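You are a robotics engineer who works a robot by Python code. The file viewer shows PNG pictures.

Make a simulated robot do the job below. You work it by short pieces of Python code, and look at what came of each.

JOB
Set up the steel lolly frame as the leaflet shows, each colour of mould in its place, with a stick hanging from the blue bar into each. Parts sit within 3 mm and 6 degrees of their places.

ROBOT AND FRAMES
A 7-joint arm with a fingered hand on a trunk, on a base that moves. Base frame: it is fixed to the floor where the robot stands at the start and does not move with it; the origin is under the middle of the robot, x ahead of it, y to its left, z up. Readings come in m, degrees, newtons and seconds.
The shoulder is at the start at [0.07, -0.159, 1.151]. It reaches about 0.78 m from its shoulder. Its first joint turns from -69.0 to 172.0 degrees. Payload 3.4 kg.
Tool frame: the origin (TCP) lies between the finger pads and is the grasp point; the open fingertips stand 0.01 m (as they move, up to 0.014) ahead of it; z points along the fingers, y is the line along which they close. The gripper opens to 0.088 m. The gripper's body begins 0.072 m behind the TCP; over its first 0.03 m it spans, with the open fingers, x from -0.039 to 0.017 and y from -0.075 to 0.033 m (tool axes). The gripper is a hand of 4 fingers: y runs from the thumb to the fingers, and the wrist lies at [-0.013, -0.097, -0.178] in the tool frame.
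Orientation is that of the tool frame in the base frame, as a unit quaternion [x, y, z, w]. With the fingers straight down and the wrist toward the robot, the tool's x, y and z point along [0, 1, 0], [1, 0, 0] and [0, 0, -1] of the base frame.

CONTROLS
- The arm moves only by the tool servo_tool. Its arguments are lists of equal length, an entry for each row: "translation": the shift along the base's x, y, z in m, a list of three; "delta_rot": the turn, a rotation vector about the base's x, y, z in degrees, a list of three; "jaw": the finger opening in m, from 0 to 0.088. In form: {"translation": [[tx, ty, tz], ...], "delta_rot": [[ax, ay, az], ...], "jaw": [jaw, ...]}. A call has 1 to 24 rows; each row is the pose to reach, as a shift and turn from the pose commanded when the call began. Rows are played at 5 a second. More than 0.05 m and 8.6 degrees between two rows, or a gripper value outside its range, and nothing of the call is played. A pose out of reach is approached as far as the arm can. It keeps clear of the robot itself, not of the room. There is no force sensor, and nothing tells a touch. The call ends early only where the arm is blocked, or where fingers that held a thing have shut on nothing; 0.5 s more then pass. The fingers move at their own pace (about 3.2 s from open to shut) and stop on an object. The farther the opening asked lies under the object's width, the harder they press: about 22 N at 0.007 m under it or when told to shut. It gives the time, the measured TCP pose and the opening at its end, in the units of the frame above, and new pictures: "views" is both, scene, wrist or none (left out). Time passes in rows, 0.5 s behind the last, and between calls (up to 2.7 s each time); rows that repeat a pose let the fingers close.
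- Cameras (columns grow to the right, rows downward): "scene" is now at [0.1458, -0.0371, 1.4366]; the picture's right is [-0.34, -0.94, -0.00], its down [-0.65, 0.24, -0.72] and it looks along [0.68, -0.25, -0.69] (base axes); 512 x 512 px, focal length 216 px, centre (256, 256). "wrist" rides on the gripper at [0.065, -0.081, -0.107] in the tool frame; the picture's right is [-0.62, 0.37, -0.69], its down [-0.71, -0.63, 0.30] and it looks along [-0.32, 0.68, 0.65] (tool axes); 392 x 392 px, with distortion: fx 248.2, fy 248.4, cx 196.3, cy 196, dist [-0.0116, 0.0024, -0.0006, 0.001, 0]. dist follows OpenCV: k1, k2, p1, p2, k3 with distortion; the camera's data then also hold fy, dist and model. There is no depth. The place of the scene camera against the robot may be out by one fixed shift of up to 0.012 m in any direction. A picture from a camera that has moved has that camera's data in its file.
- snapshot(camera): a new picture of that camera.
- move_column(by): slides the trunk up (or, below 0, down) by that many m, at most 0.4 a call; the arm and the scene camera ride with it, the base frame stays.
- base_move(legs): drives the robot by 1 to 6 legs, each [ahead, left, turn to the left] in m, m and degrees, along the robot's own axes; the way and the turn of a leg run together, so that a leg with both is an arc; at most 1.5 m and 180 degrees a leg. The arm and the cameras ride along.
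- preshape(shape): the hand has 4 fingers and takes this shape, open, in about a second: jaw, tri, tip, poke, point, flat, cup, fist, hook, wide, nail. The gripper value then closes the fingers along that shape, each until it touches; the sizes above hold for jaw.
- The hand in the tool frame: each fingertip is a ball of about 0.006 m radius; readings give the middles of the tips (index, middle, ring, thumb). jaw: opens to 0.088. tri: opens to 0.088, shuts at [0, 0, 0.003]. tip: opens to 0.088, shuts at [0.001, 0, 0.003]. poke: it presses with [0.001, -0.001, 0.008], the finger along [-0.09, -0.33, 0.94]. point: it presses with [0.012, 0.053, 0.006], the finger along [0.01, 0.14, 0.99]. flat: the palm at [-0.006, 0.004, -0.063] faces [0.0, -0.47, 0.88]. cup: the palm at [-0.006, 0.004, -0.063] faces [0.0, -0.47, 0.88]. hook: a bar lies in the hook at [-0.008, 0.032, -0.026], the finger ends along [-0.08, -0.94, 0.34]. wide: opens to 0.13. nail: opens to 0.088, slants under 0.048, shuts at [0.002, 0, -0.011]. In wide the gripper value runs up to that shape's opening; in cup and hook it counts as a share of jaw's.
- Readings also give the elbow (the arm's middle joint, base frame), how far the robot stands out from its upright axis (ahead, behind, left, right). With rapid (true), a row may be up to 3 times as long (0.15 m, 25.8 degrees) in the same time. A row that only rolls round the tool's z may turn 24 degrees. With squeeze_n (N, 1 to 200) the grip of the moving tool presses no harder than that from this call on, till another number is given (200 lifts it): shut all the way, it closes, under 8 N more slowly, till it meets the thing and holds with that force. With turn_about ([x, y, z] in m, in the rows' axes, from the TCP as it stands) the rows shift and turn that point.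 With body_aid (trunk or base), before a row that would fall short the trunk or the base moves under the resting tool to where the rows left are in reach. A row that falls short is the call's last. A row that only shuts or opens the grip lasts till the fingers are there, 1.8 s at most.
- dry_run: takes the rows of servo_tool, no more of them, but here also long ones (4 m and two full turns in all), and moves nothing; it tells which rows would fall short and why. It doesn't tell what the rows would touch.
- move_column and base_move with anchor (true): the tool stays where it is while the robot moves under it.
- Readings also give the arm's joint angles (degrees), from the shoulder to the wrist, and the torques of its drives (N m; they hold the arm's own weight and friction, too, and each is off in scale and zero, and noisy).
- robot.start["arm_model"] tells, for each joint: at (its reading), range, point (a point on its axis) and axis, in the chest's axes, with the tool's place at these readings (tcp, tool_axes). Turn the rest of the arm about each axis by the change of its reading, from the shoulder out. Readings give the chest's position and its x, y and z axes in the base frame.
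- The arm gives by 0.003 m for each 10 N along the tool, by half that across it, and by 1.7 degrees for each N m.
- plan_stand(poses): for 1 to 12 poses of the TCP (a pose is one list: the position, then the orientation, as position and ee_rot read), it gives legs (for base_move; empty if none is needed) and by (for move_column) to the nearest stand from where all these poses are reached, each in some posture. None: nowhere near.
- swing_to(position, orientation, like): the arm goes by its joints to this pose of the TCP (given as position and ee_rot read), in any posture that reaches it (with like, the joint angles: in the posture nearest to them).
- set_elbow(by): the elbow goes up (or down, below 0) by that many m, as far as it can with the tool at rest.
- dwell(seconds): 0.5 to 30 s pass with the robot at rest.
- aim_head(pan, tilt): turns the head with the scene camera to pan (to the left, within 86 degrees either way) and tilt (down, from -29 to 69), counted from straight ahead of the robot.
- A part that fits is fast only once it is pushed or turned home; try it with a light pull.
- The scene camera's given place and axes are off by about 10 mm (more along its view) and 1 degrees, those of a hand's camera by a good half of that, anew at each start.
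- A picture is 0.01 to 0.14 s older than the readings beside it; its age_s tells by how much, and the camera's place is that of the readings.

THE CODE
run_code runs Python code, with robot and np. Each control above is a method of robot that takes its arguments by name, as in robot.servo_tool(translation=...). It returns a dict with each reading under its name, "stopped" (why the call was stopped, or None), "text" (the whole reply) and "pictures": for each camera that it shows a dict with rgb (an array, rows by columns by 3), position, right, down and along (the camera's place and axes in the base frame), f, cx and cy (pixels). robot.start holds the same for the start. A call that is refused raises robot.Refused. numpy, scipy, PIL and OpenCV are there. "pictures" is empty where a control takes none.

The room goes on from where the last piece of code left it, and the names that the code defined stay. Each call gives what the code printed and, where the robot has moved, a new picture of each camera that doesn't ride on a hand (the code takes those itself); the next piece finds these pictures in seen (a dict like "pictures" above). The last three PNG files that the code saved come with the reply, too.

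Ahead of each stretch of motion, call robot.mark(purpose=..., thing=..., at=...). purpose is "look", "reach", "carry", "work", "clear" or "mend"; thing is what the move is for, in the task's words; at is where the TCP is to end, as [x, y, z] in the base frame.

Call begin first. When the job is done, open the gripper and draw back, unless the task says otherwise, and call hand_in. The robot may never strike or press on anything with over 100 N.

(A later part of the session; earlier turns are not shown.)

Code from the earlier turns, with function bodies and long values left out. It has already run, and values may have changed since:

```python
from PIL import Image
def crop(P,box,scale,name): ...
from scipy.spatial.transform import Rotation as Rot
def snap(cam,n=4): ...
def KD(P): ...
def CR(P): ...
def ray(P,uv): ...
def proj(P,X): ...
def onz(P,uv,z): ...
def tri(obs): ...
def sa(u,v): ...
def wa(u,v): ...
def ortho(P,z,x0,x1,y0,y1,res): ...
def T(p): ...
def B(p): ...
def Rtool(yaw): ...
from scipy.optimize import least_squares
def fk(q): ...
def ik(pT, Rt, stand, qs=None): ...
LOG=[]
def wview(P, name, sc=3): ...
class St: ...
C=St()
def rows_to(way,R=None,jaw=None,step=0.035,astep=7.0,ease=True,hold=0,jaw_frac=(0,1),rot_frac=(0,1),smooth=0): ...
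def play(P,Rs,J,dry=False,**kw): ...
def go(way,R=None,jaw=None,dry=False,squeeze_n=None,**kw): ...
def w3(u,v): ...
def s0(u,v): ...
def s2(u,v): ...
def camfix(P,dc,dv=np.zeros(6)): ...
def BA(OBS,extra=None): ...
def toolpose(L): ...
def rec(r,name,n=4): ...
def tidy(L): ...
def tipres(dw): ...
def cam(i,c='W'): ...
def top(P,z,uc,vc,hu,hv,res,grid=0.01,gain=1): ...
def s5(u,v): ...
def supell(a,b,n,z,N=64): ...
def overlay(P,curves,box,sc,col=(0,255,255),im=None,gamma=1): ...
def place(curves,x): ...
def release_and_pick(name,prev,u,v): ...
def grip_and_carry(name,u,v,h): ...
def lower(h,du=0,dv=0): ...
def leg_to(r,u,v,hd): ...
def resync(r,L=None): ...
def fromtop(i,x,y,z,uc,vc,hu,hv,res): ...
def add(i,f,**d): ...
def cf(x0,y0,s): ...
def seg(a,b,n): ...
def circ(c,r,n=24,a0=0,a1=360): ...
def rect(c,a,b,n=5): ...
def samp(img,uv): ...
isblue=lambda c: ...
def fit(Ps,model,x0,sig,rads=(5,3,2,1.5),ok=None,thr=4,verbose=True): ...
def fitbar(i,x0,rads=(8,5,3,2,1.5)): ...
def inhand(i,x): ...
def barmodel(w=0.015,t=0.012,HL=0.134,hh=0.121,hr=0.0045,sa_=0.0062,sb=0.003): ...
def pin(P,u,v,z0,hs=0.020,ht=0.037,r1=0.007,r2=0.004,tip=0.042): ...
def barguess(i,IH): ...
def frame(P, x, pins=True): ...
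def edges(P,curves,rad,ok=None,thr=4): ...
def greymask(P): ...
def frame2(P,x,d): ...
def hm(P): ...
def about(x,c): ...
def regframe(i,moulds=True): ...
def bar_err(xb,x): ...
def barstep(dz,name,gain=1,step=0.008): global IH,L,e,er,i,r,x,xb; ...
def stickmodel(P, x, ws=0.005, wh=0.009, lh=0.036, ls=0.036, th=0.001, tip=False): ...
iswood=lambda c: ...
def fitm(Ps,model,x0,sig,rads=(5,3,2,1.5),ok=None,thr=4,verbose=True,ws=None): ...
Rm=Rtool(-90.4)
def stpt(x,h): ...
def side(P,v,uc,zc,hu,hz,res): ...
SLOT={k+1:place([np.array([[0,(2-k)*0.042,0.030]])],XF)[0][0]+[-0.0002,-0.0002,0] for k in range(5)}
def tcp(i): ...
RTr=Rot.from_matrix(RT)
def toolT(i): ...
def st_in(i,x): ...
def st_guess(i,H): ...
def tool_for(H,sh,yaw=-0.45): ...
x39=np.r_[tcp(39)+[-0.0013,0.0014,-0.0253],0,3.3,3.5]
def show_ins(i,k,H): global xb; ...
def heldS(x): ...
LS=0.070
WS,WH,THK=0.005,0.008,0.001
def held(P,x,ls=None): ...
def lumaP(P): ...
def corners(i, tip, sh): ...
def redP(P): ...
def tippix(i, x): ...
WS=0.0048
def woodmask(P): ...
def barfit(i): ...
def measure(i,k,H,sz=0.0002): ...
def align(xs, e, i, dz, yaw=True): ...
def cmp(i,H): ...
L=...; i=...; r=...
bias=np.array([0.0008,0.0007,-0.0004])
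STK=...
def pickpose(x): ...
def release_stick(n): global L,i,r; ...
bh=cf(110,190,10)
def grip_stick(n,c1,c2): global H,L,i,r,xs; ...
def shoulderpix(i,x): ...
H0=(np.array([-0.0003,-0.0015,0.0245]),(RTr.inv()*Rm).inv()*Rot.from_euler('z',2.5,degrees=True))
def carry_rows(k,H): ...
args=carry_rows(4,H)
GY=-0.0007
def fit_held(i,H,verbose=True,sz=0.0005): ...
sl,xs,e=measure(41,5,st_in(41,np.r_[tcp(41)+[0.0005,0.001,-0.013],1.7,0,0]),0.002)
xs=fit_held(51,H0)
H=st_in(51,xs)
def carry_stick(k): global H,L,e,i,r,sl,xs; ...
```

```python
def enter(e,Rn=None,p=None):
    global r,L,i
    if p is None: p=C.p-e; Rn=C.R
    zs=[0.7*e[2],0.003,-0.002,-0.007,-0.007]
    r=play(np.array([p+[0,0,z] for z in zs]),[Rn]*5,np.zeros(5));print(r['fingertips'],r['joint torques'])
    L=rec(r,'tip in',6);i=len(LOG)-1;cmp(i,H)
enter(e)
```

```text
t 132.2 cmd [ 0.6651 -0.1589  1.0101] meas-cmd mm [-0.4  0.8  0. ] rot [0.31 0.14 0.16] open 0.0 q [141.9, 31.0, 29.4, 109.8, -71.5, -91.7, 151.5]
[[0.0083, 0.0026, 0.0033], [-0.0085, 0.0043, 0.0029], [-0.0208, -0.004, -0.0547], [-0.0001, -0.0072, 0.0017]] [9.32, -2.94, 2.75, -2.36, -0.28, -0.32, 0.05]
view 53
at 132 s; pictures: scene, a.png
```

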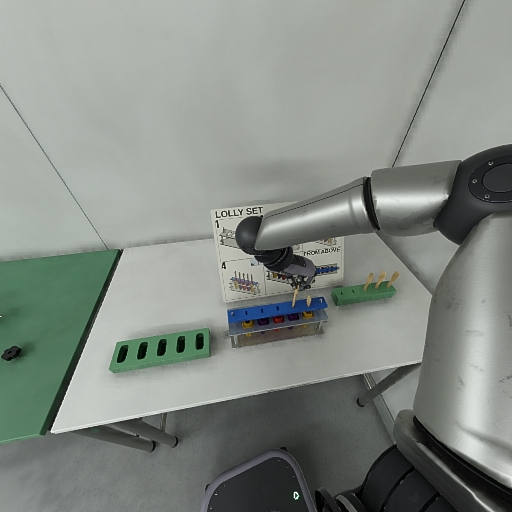

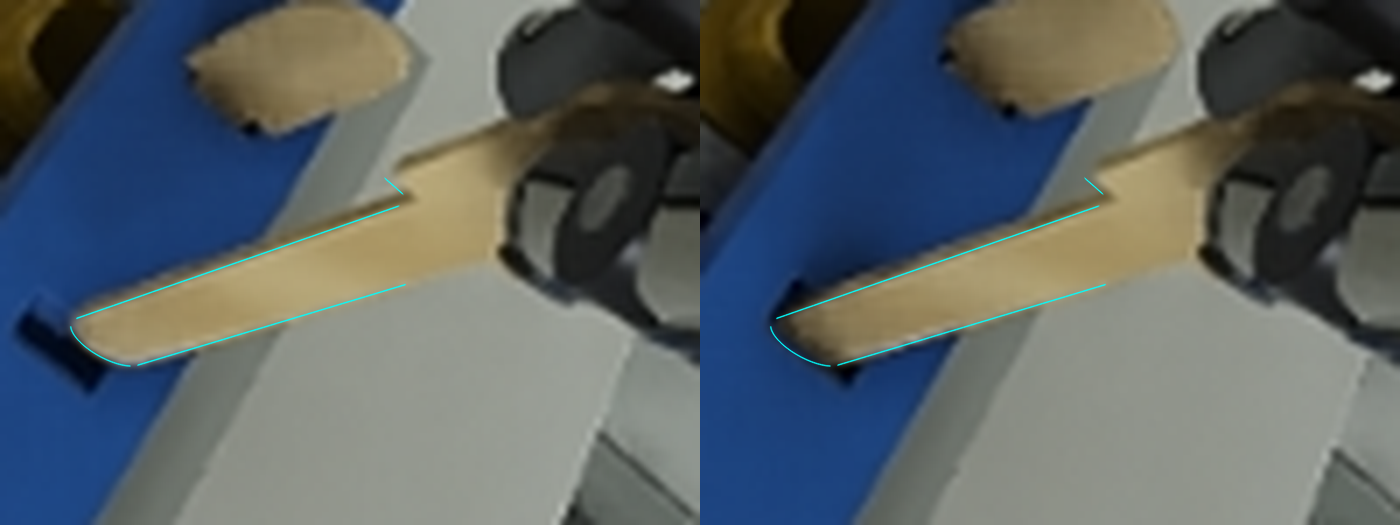

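```python
def slide(k):
    global r,L,i
    r=go([C.p+[0,0,-0.0622]],step=0.016,hold=1);print(r['fingertips'],r['joint torques'])
    L=rec(r,'down slot%d'%k,4);i=len(LOG)-1;tidy(L)
    Image.fromarray(overlay(cam(i),held(None,st_guess(i,H))[3:],(80,160,250,310),5)).save('a.png')
    return (not r['stopped']) and abs(tcp(i)[2]-C.p[2])<0.002
if slide(4): release_stick(3)
```

```text
t 133.9 cmd [ 0.6651 -0.1589  0.9479] meas-cmd mm [ 0.2 -0.9  0.2] rot [0.07 0.23 0.05] open 0.0 q [133.2, 29.4, 27.7, 109.8, -75.8, -84.9, 157.1]
[[0.0083, 0.0026, 0.0033], [-0.0085, 0.0043, 0.0029], [-0.0208, -0.004, -0.0547], [-0.0001, -0.0072, 0.0017]] [9.85, -1.58, 2.81, -1.95, -0.3, -0.35, 0.04]
view 54
t 135.3 cmd [ 0.6651 -0.1589  0.9479] meas-cmd mm [ 0.1 -0.8  0.1] rot [0.18 0.35 0.04] open 0.0199 q [133.2, 29.5, 27.7, 109.8, -75.8, -84.9, 157.1]
view 55
t 138.7 cmd [ 0.7265 -0.4265  0.9505] meas-cmd mm [ 0.8  0.5 -0.6] rot [ 0.04 -0.12  0.06] open 0.0203 q [141.3, 55.6, 7.3, 84.1, -93.2, -74.5, 113.8]
view 56
at 139 s; pictures: scene, a.png, b.png, c.png
```

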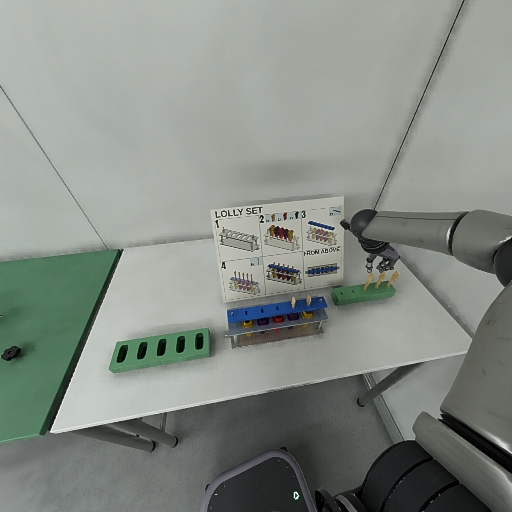

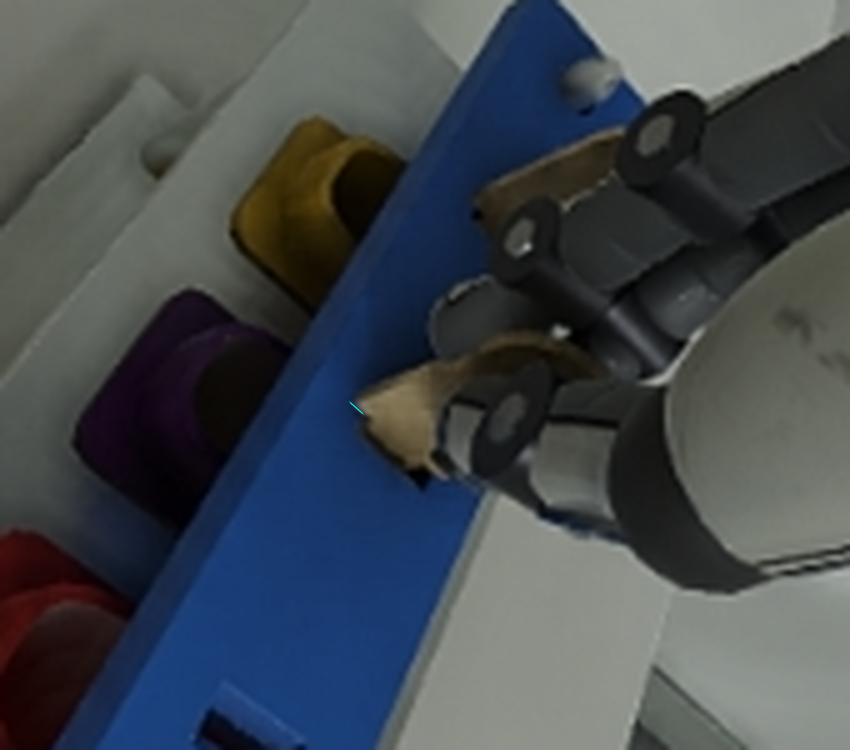

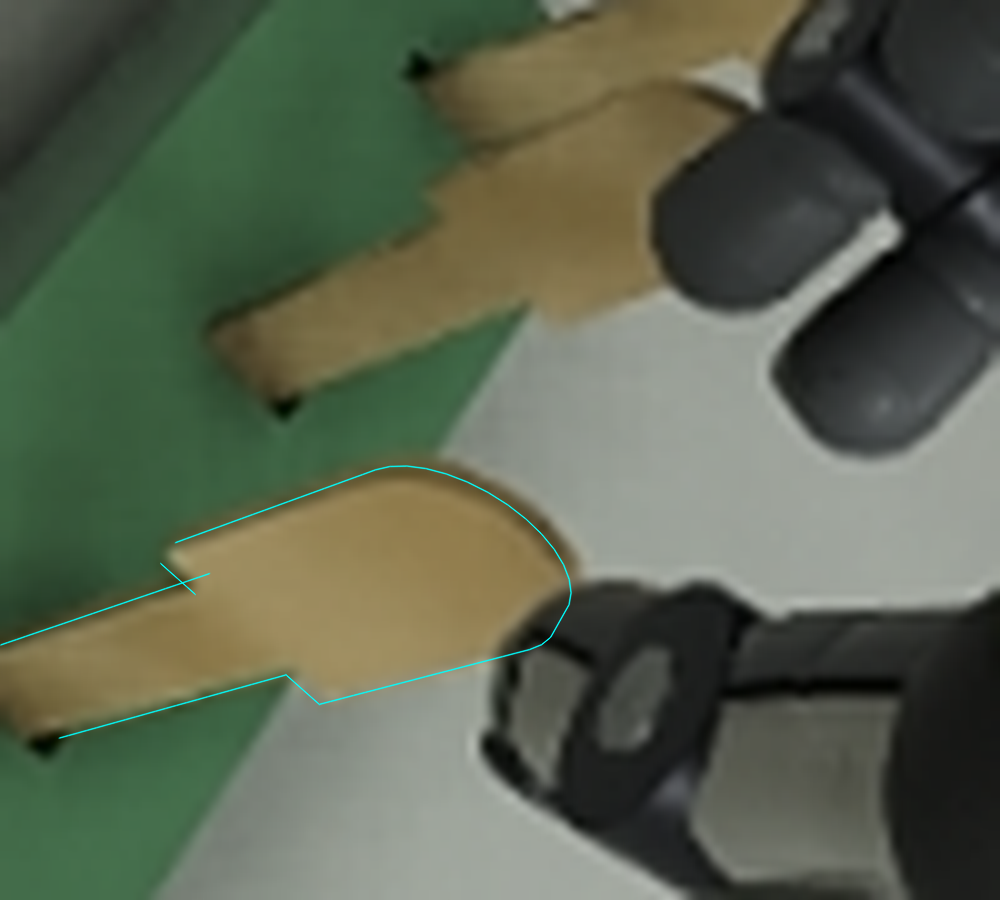

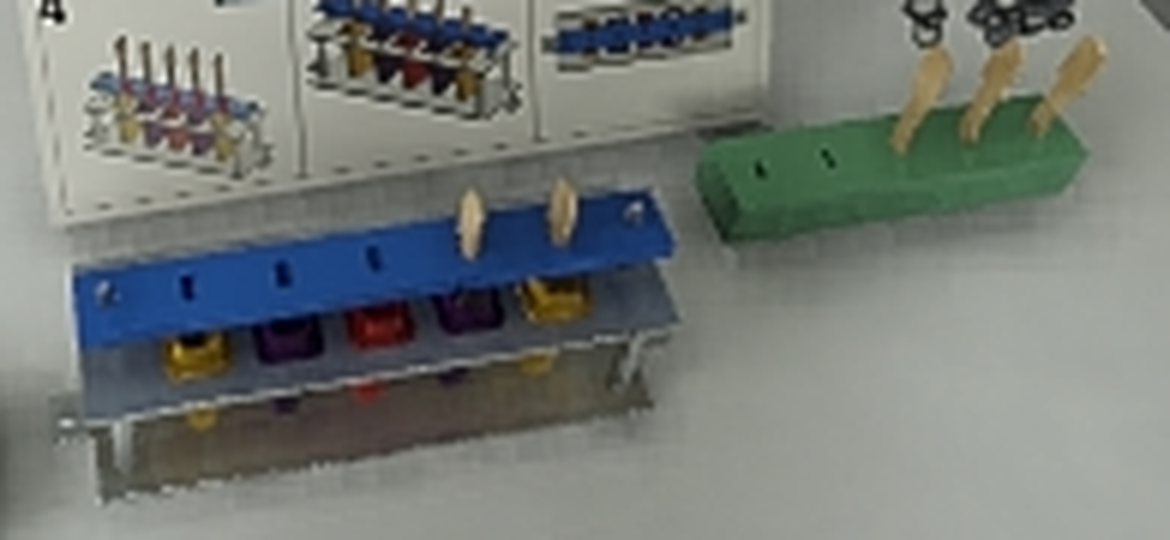

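```python
grip_stick(3,(166,553),(326,697))
Image.open('a.png').save('c.png')
lean=(RTr.inv()*Rm*H[1]).as_rotvec(degrees=True)
if abs(lean).max()<6 and 0.022<H[0][2]<0.027: carry_stick(3)
```

```text
seen [ 0.7259 -0.4254  0.8956] width 0.017081606119033473 tcp-cmd [ 1.0365  0.3723 -0.7007]
diff [-0.3061 -0.5262  0.3007]
t 139.8 cmd [ 0.7263 -0.4269  0.9207] meas-cmd mm [ 0.1  0.8 -0.4] rot [-0.06 -0.24 -0.07] open 0.0203 q [135.7, 56.1, 9.1, 83.4, -94.6, -71.7, 116.4]
t 141.3 cmd [ 0.7263 -0.4269  0.9207] meas-cmd mm [ 0.   0.9 -0.5] rot [-0.06 -0.24 -0.07] open 0.0 q [135.7, 56.1, 9.1, 83.4, -94.6, -71.7, 116.4]
[[0.0084, 0.0028, 0.0042], [-0.0076, 0.0042, 0.0028], [-0.021, -0.0058, -0.0474], [-0.0003, -0.0066, 0.0026]]
view 57
t 143.1 cmd [ 0.7279 -0.4269  1.0307] meas-cmd mm [-0.5  0.1  0. ] rot [-0.06 -0.24 -0.07] open 0.0 q [151.8, 53.9, 7.0, 82.6, -90.2, -82.8, 106.0]
[[0.0075, 0.0046, 0.0037], [-0.0076, 0.0042, 0.0028], [-0.0206, -0.0036, -0.0546], [-0.0003, -0.0066, 0.0026]]
view 58
res [-0.2  0.2 -0.7 -0.7] 0.11
[-1.104  -1.3878 23.7592] [ 1.9398 -0.1577  1.8293]
t 146.4 cmd [ 0.6654 -0.1159  1.025 ] meas-cmd mm [ 0.5 -0.9  0. ] rot [-0.27  0.07  0.02] open 0.0 q [141.8, 23.9, 32.6, 107.1, -65.5, -91.5, 153.1]
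[[0.0075, 0.0046, 0.0037], [-0.0076, 0.0042, 0.0028], [-0.0206, -0.0036, -0.0546], [-0.0003, -0.0066, 0.0026]]
view 59
bar [ 0.6653 -0.1136  0.9237  0.0043 -0.0005 -0.4641] with slots [-0.1587 -0.599  -0.4288] [ 0.019  -0.002  -0.4387]
res [ 5.1 -2.8  0.4 -0.7] 0.16
59 slot [ 0.6651 -0.1142  0.9233] tcp-slot [  1.5936  -1.3802 101.1825] 
  tip-slot [ 0.064  -0.4703  7.2822] rot [-0.257   0.7442 -1.217 ] in hand [-0.5858 -2.0936 23.8468]
at 146 s; pictures: scene, b.png, c.png, a.png
```

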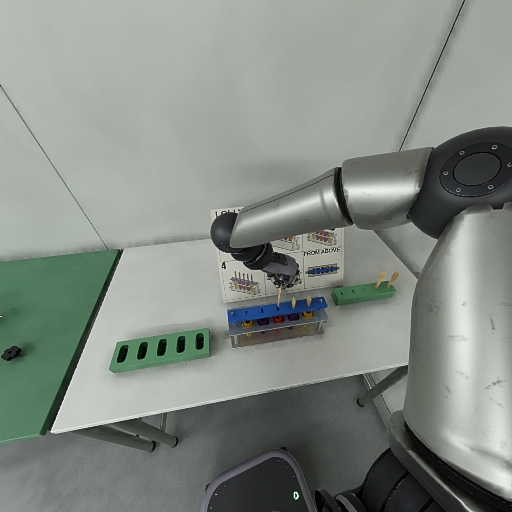

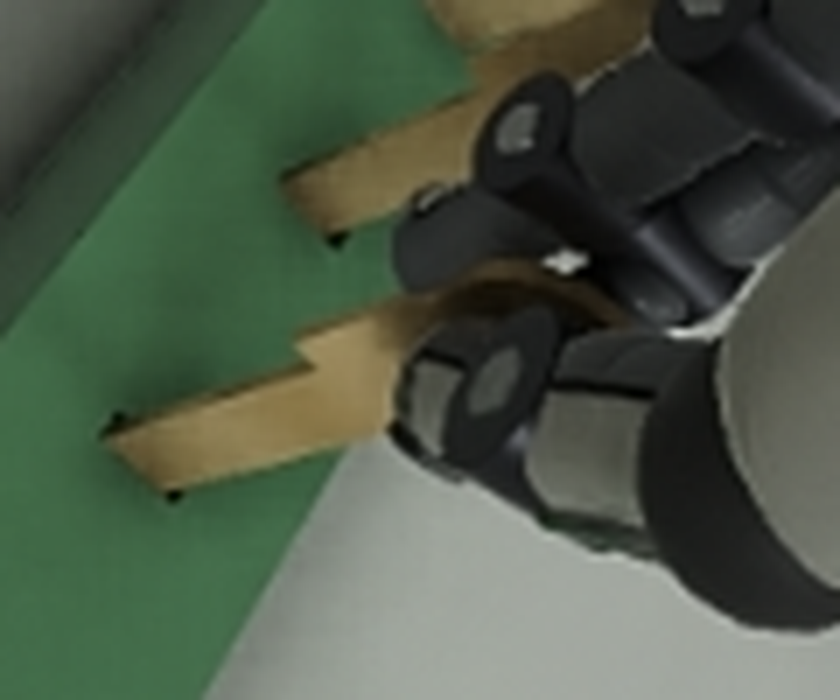

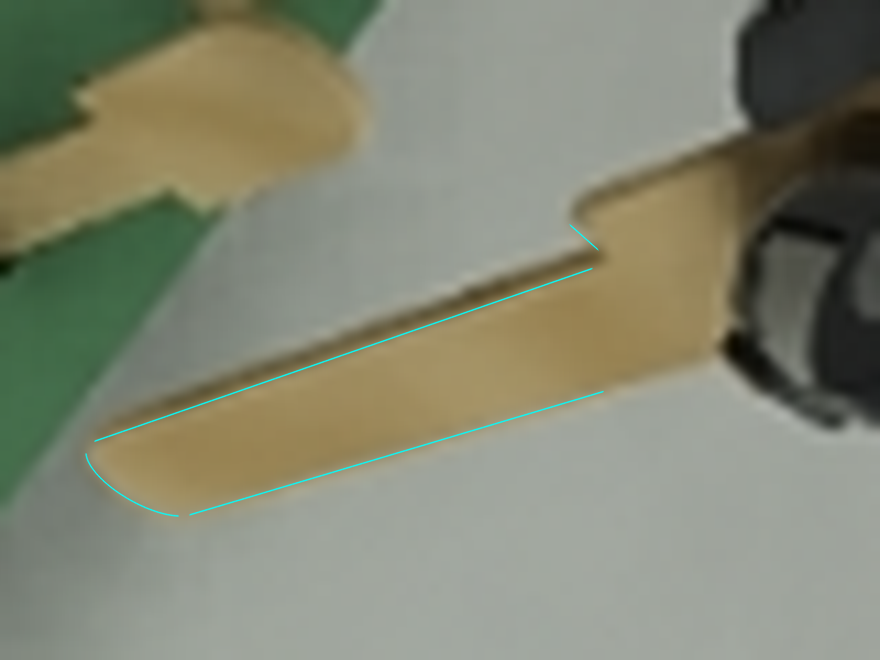

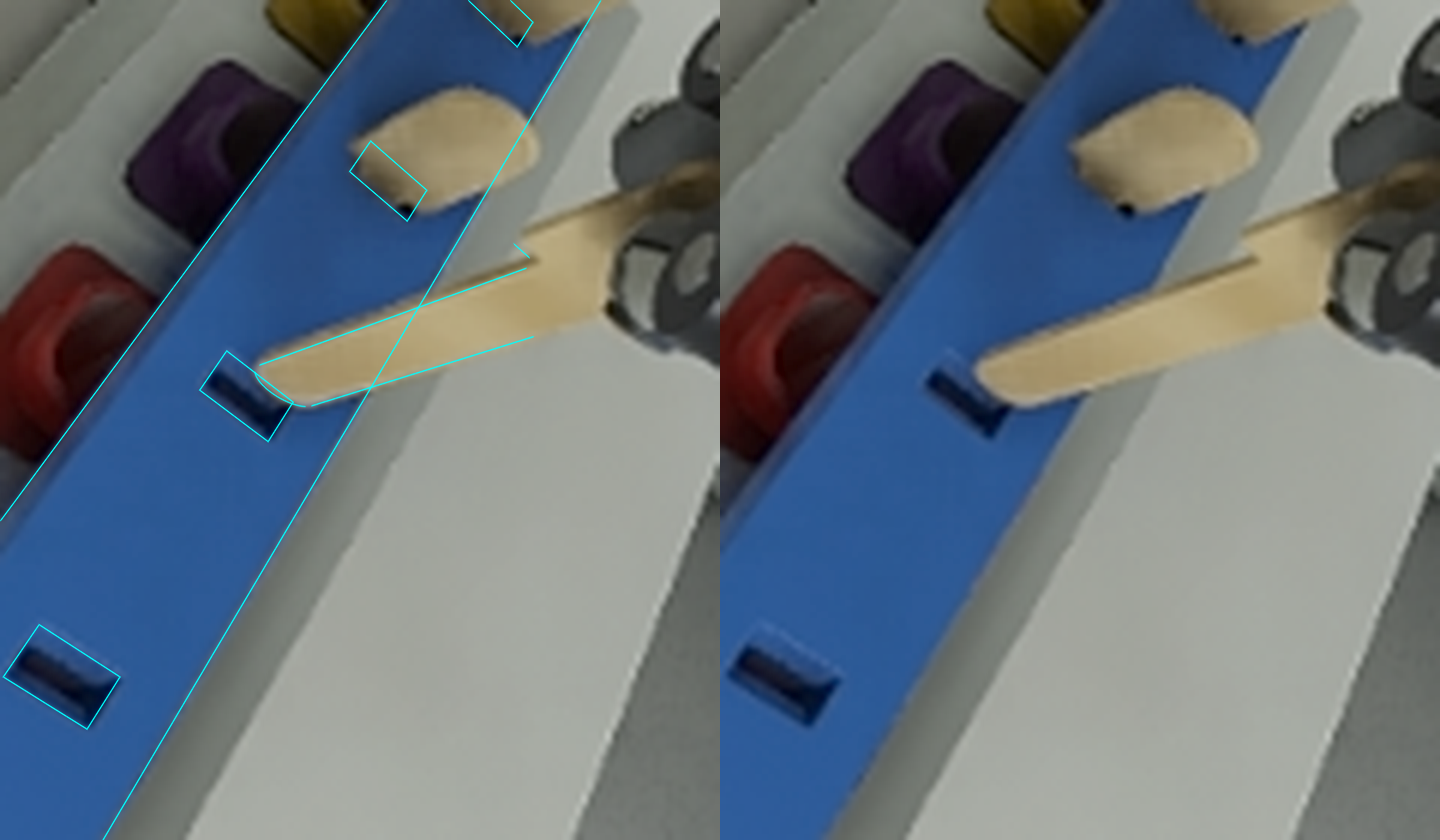

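```python
enter(e)
```

```text
t 147.5 cmd [ 0.6654 -0.1155  1.0107] meas-cmd mm [ 0.3 -0.3  2. ] rot [-0.26 -0.04  0.13] open 0.0 q [140.5, 23.2, 32.0, 107.3, -66.0, -89.9, 154.2]
[[0.0075, 0.0046, 0.0037], [-0.0074, 0.0045, 0.004], [-0.0206, -0.0036, -0.0546], [-0.0025, -0.006, 0.0007]] [7.65, -1.73, 1.89, -1.68, 0.1, 0.41, 0.0]
view 60
at 148 s; pictures: scene, a.png
```

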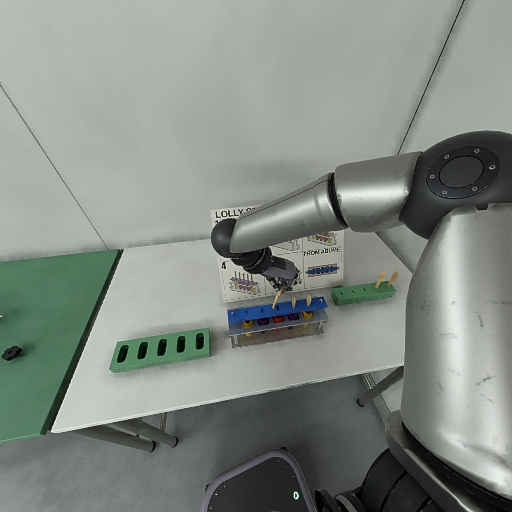

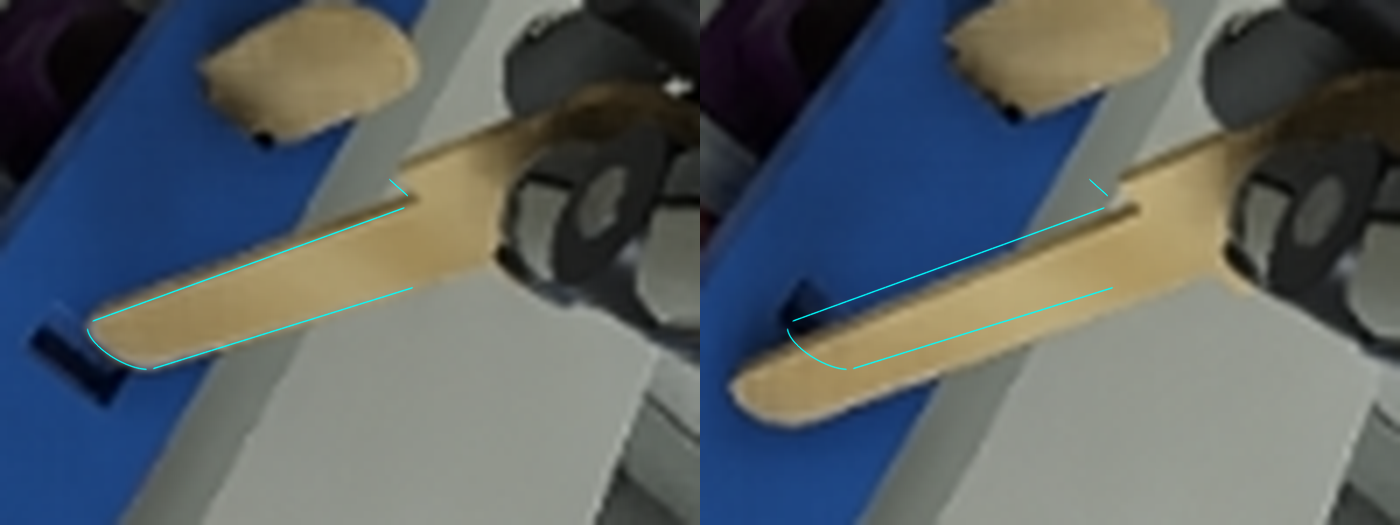

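```python
robot.mark(purpose='mend',thing='stick',at=list(B(SLOT[3]+[0,0,0.025])))
Hs=(H[0]+[-0.001,-0.002,-0.004],H[1])
sl,xs,e=measure(60,3,Hs,0.002);Image.open('a.png').save('c.png');H=st_in(60,xs)
r=go([C.p+[0,0,0.012]],step=0.008,hold=1);print(r['fingertips'],r['joint torques'])
L=rec(r,'mend slot3',8);i=len(LOG)-1
sl,xs,e=measure(i,3,H,0.001)
crop(L['W'],(150,190,230,280),10,'b.png')
```

```text
bar [ 0.6652 -0.1141  0.9234  0.0051 -0.0001 -0.3888] with slots [-0.1499 -0.5026 -0.3838] [ 0.0124 -0.001  -0.3547]
res [ 0.1 -0.1  0.5 -0.1] 0.13
60 slot [ 0.665  -0.1146  0.923 ] tcp-slot [ 1.036  -0.2797 89.7323] 
  tip-slot [ 3.1583 11.6366 -0.5518] rot [ 7.4601 -2.7565 -1.1687] in hand [-1.4214 -3.601  20.8374]
t 148.5 cmd [ 0.6654 -0.1155  1.0227] meas-cmd mm [ 0.9  1.1 -0.2] rot [-0.16  0.08  0.02] open 0.0 q [141.8, 23.2, 32.2, 107.2, -65.1, -90.8, 153.3]
[[0.0075, 0.0046, 0.0037], [-0.0071, 0.0038, 0.0037], [-0.0206, -0.0036, -0.0546], [-0.0009, -0.0065, 0.001]] [10.34, -1.53, 2.57, -3.05, -0.19, -0.43, -0.02]
view 61
bar [ 0.6647 -0.1137  0.9238  0.0046  0.0005 -0.4236] with slots [-0.1567 -0.5509 -0.4234] [ 0.014  -0.0006 -0.4014]
res [ 0.1 -0.1  0.  -0.4] 0.12
61 slot [ 0.6645 -0.1142  0.9234] tcp-slot [ 0.9042  0.0084 98.5646] 
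  tip-slot [ 2.8791 12.4102  8.2557] rot [ 7.6623 -2.6384 -1.6371] in hand [-1.4284 -3.826  20.8868]
at 149 s; pictures: scene, c.png, a.png, b.png
```

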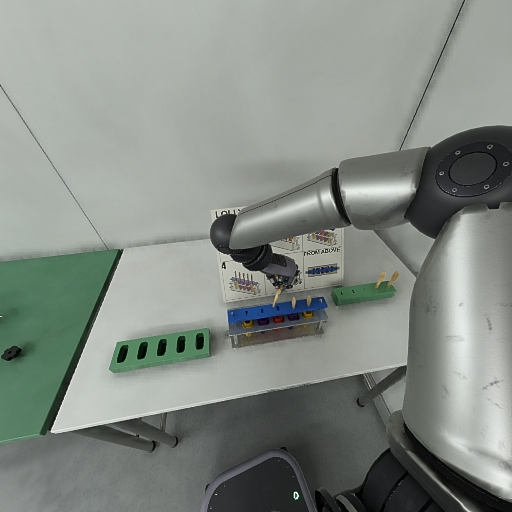

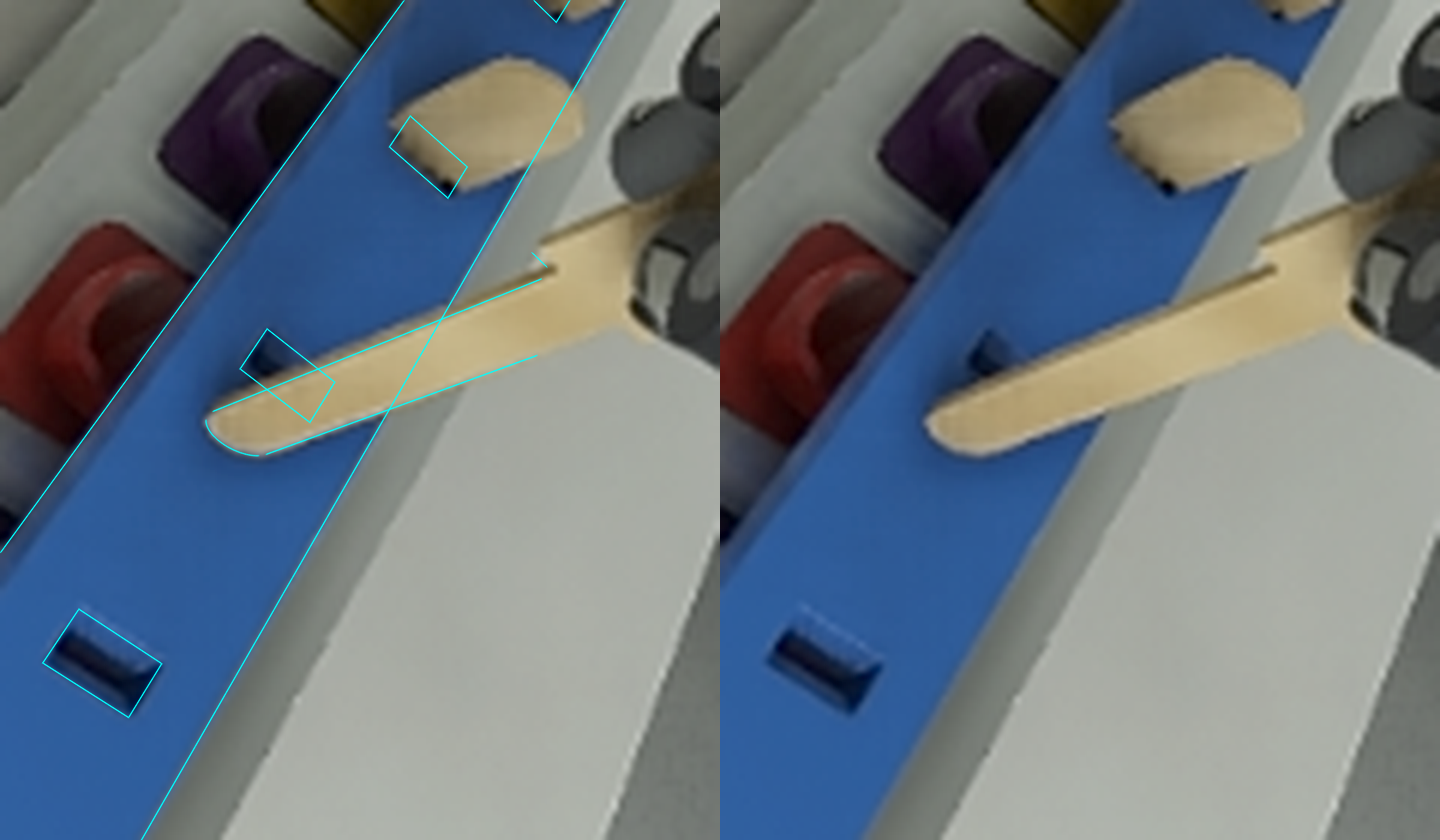

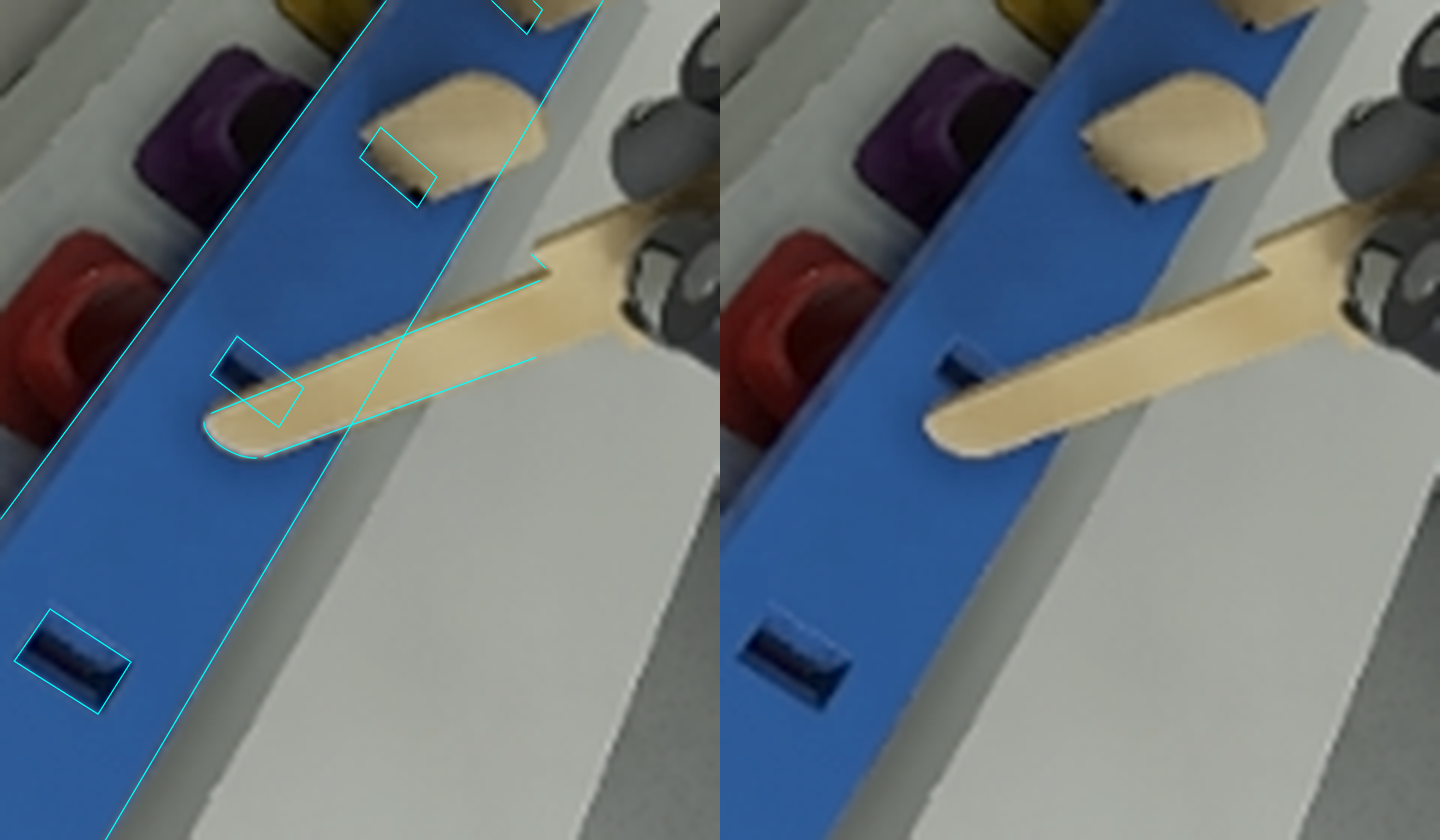

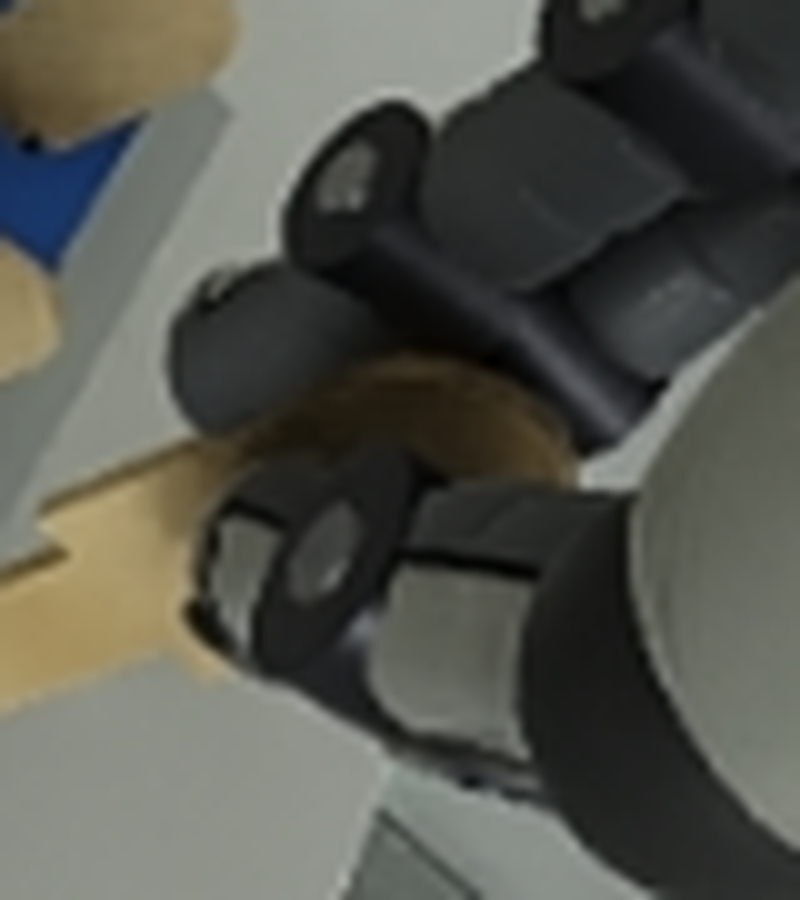

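```python
H=st_in(i,xs)
p,Rn=align(xs,e,i,0.0025,False);print(p-C.p)
args=rows_to([p],Rn,astep=3,hold=1)
d=play(np.vstack([args[0],args[0][-1]-[0,0,0.073]]),args[1]+[args[1][-1]],np.r_[args[2],0],dry=True)['text'];print(d)
if d.startswith('every row'):
    r=play(*args);print(r['fingertips'])
    L=rec(r,'mend slot3 b',8);i=len(LOG)-1
    sl,xs,e=measure(i,3,H);H=st_in(i,xs)
```

```text
[ 0.0013 -0.0003 -0.0049]
every row is in reach
fingertips at the last pose, as now bent (base frame): [[0.632, -0.262, 0.941], [0.619, -0.258, 0.942], [0.612, -0.238, 0.999], [0.627, -0.25, 0.942]]
t 149.7 cmd [ 0.6667 -0.1157  1.0178] meas-cmd mm [-0.4 -0.  -0.1] rot [ 0.03  0.02 -0.06] open 0.0 q [137.9, 17.9, 32.0, 103.1, -64.8, -95.5, 152.5]
[[0.0075, 0.0046, 0.0037], [-0.0077, 0.0038, 0.0041], [-0.0206, -0.0036, -0.0546], [-0.0003, -0.0065, 0.0021]]
view 62
bar [ 0.6645 -0.1154  0.9237 -0.0034 -0.0005 -0.4934] with slots [-0.1008 -0.378  -0.2138] [ 0.0017 -0.0005 -0.4831]
res [-0.5  0.4 -0.3 -1.8] 0.14
62 slot [ 0.6644 -0.1157  0.9235] tcp-slot [ 2.9091  0.1663 93.8864] 
  tip-slot [-0.0941 -0.6096  2.859 ] rot [-0.6585  0.5794 -3.5006] in hand [-1.3661 -3.4362 20.8321]
at 150 s; pictures: scene, a.png
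```

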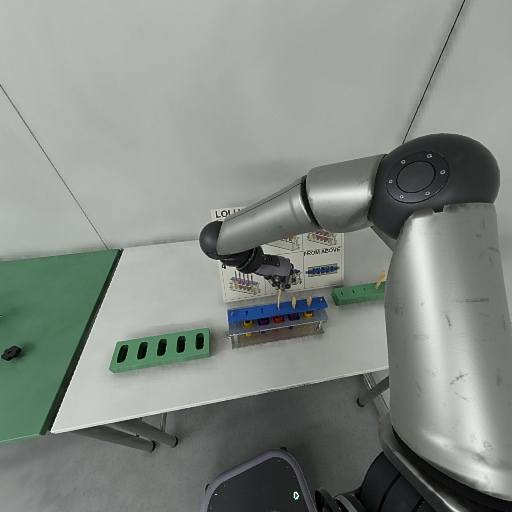

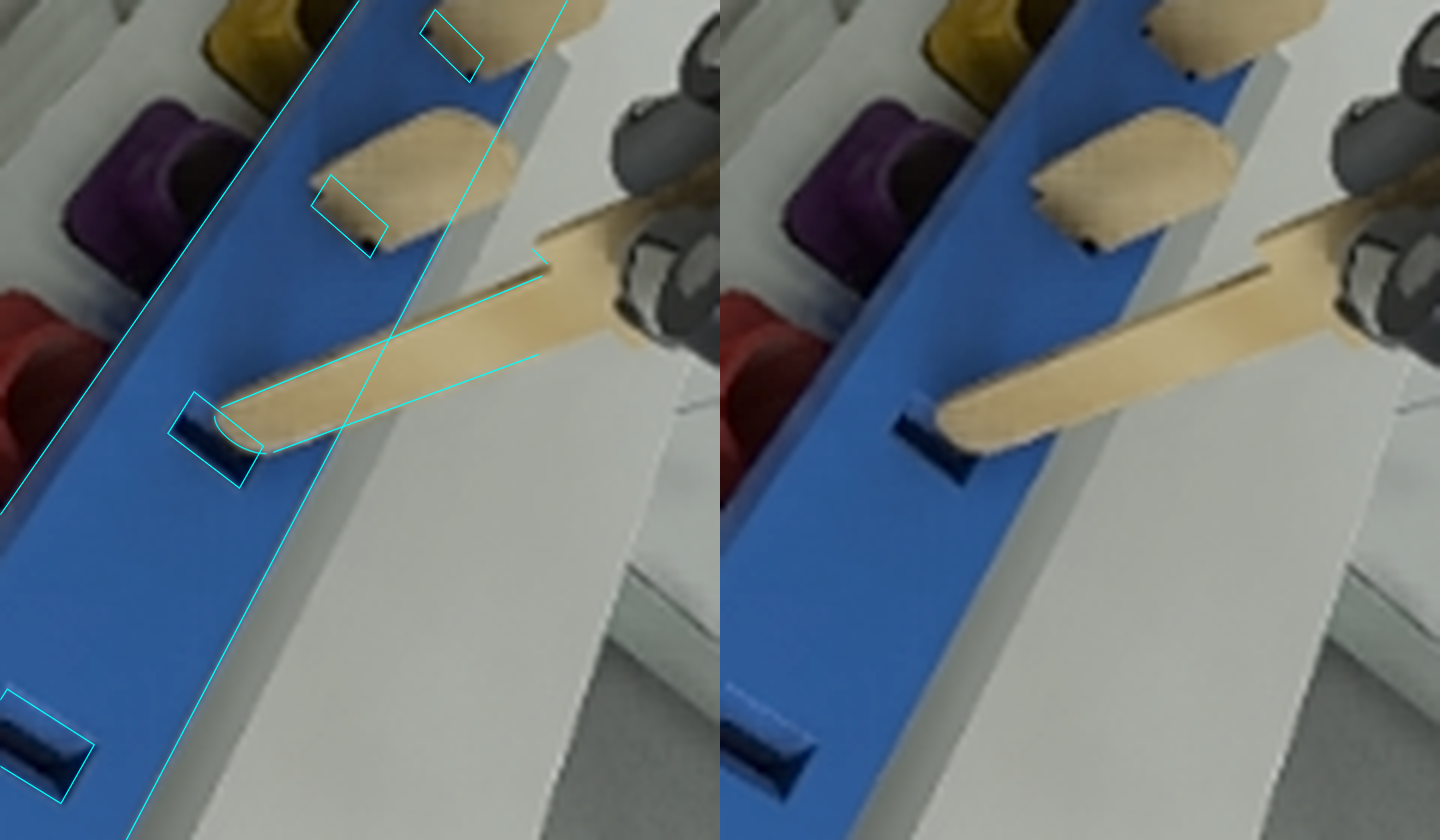

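```python
def dip(e,depth=0.0035,aim=-0.0003):
    global r,L,i
    p=C.p-e+[0,aim,0]
    r=play(np.array([p+[0,0,0.001],p-[0,0,depth],p-[0,0,depth]]),[C.R]*3,np.zeros(3));print(r['fingertips'],r['joint torques'])
    L=rec(r,'tip in',6);i=len(LOG)-1;cmp(i,H)
dip(e)
```

```text
t 150.9 cmd [ 0.6668 -0.1154  1.0114] meas-cmd mm [ 0.6  1.2 -0.5] rot [-0.08  0.01 -0.06] open 0.0 q [137.2, 17.6, 31.6, 103.2, -65.0, -94.7, 153.1]
[[0.0075, 0.0046, 0.0037], [-0.0077, 0.0038, 0.0041], [-0.0206, -0.0036, -0.0546], [-0.0003, -0.0065, 0.0021]] [10.25, -0.33, 1.99, -2.6, -0.3, -0.39, 0.02]
view 63
at 151 s; pictures: scene, a.png
```

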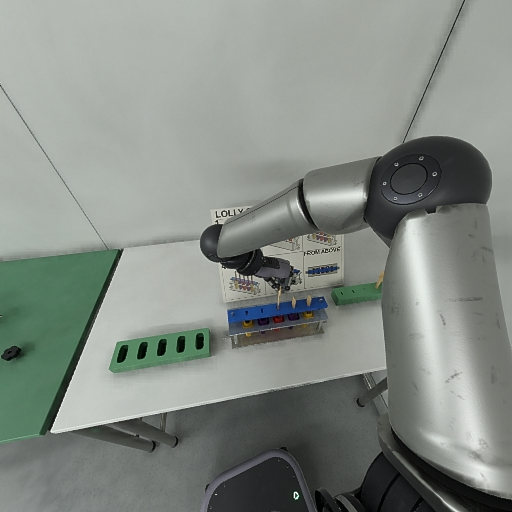

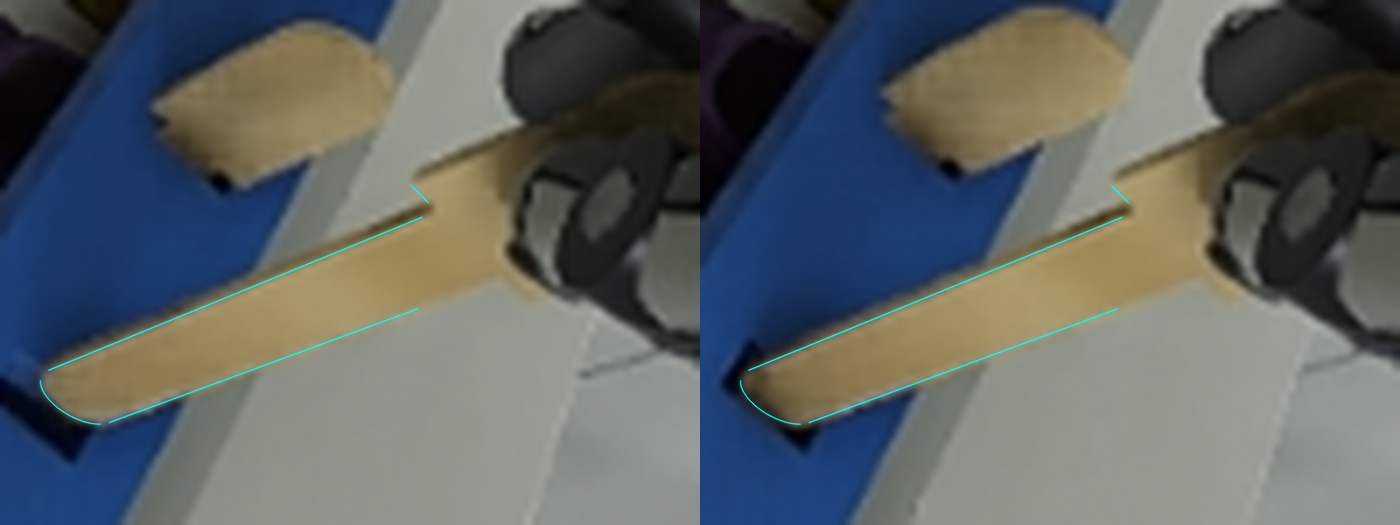

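```python
def slide(k,d=(0,0)):
    global r,L,i
    robot.mark(purpose='carry',thing='stick',at=list(B(C.p+[0,0,-0.0657])))
    r=go([C.p+[d[0],d[1],-0.0657]],step=0.014,hold=1);print(r['fingertips'],r['joint torques'])
    L=rec(r,'down slot%d'%k,4);i=len(LOG)-1;tidy(L)
    Image.fromarray(overlay(cam(i),held(None,st_guess(i,H))[3:],(80,160,250,310),5)).save('a.png')
    return (not r['stopped']) and abs(tcp(i)[2]-C.p[2])<0.0015
print(slide(3,(-0.0005,-0.0004)))
```

```text
t 152.8 cmd [ 0.6663 -0.1158  0.9457] meas-cmd mm [-0.3 -0.5 -0.5] rot [-0.08  0.01 -0.06] open 0.0 q [128.5, 15.9, 30.0, 102.9, -68.5, -88.5, 158.8]
[[0.0064, 0.0041, 0.0032], [-0.0082, 0.0044, 0.0028], [-0.0206, -0.0036, -0.0546], [-0.0003, -0.0065, 0.0021]] [10.72, -0.31, 2.36, -2.47, -0.23, -0.4, 0.04]
view 64
True
at 153 s; pictures: scene, a.png
```

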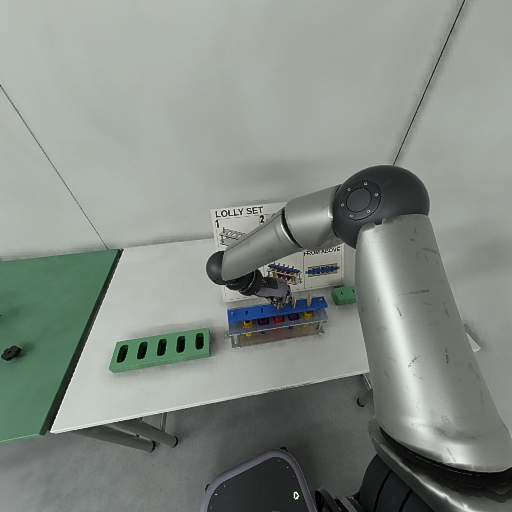

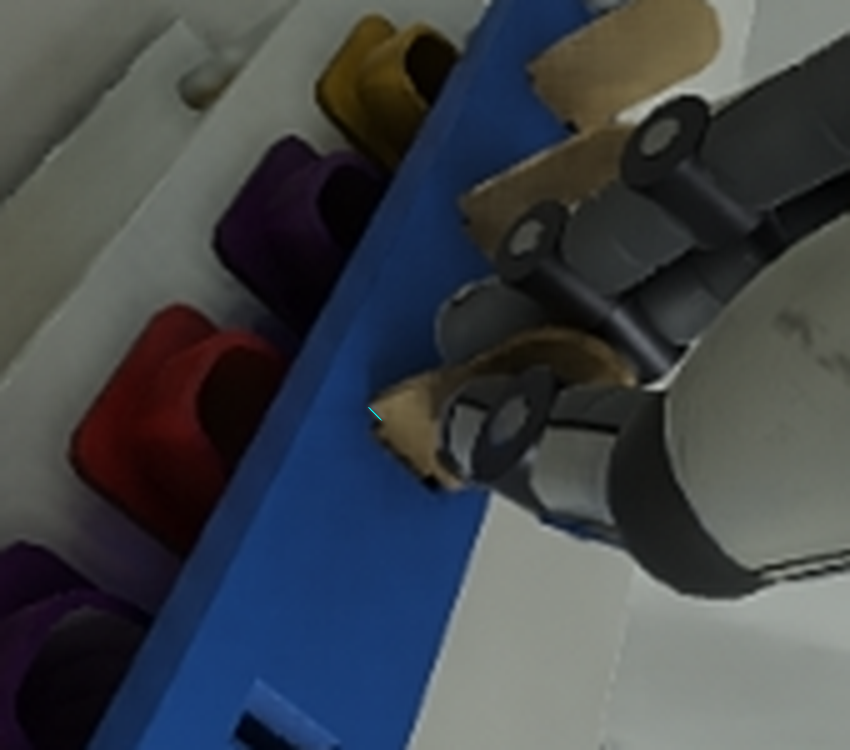

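```python
STK[4][1]=-0.4649;STK[5][1]=-0.5049
release_stick(4)
```

```text
t 154.3 cmd [ 0.6663 -0.1158  0.9457] meas-cmd mm [-0.4 -0.4 -0.7] rot [-0.08  0.01 -0.06] open 0.019 q [128.5, 15.9, 30.0, 102.9, -68.5, -88.5, 158.8]
view 65
t 158.2 cmd [ 0.7262 -0.4669  0.9505] meas-cmd mm [ 0.8 -0.7 -0.7] rot [-0.2   0.09  0.29] open 0.0196 q [141.1, 56.4, 3.7, 78.1, -91.7, -70.6, 107.4]
view 66
at 158 s; pictures: scene, b.png, c.png
```

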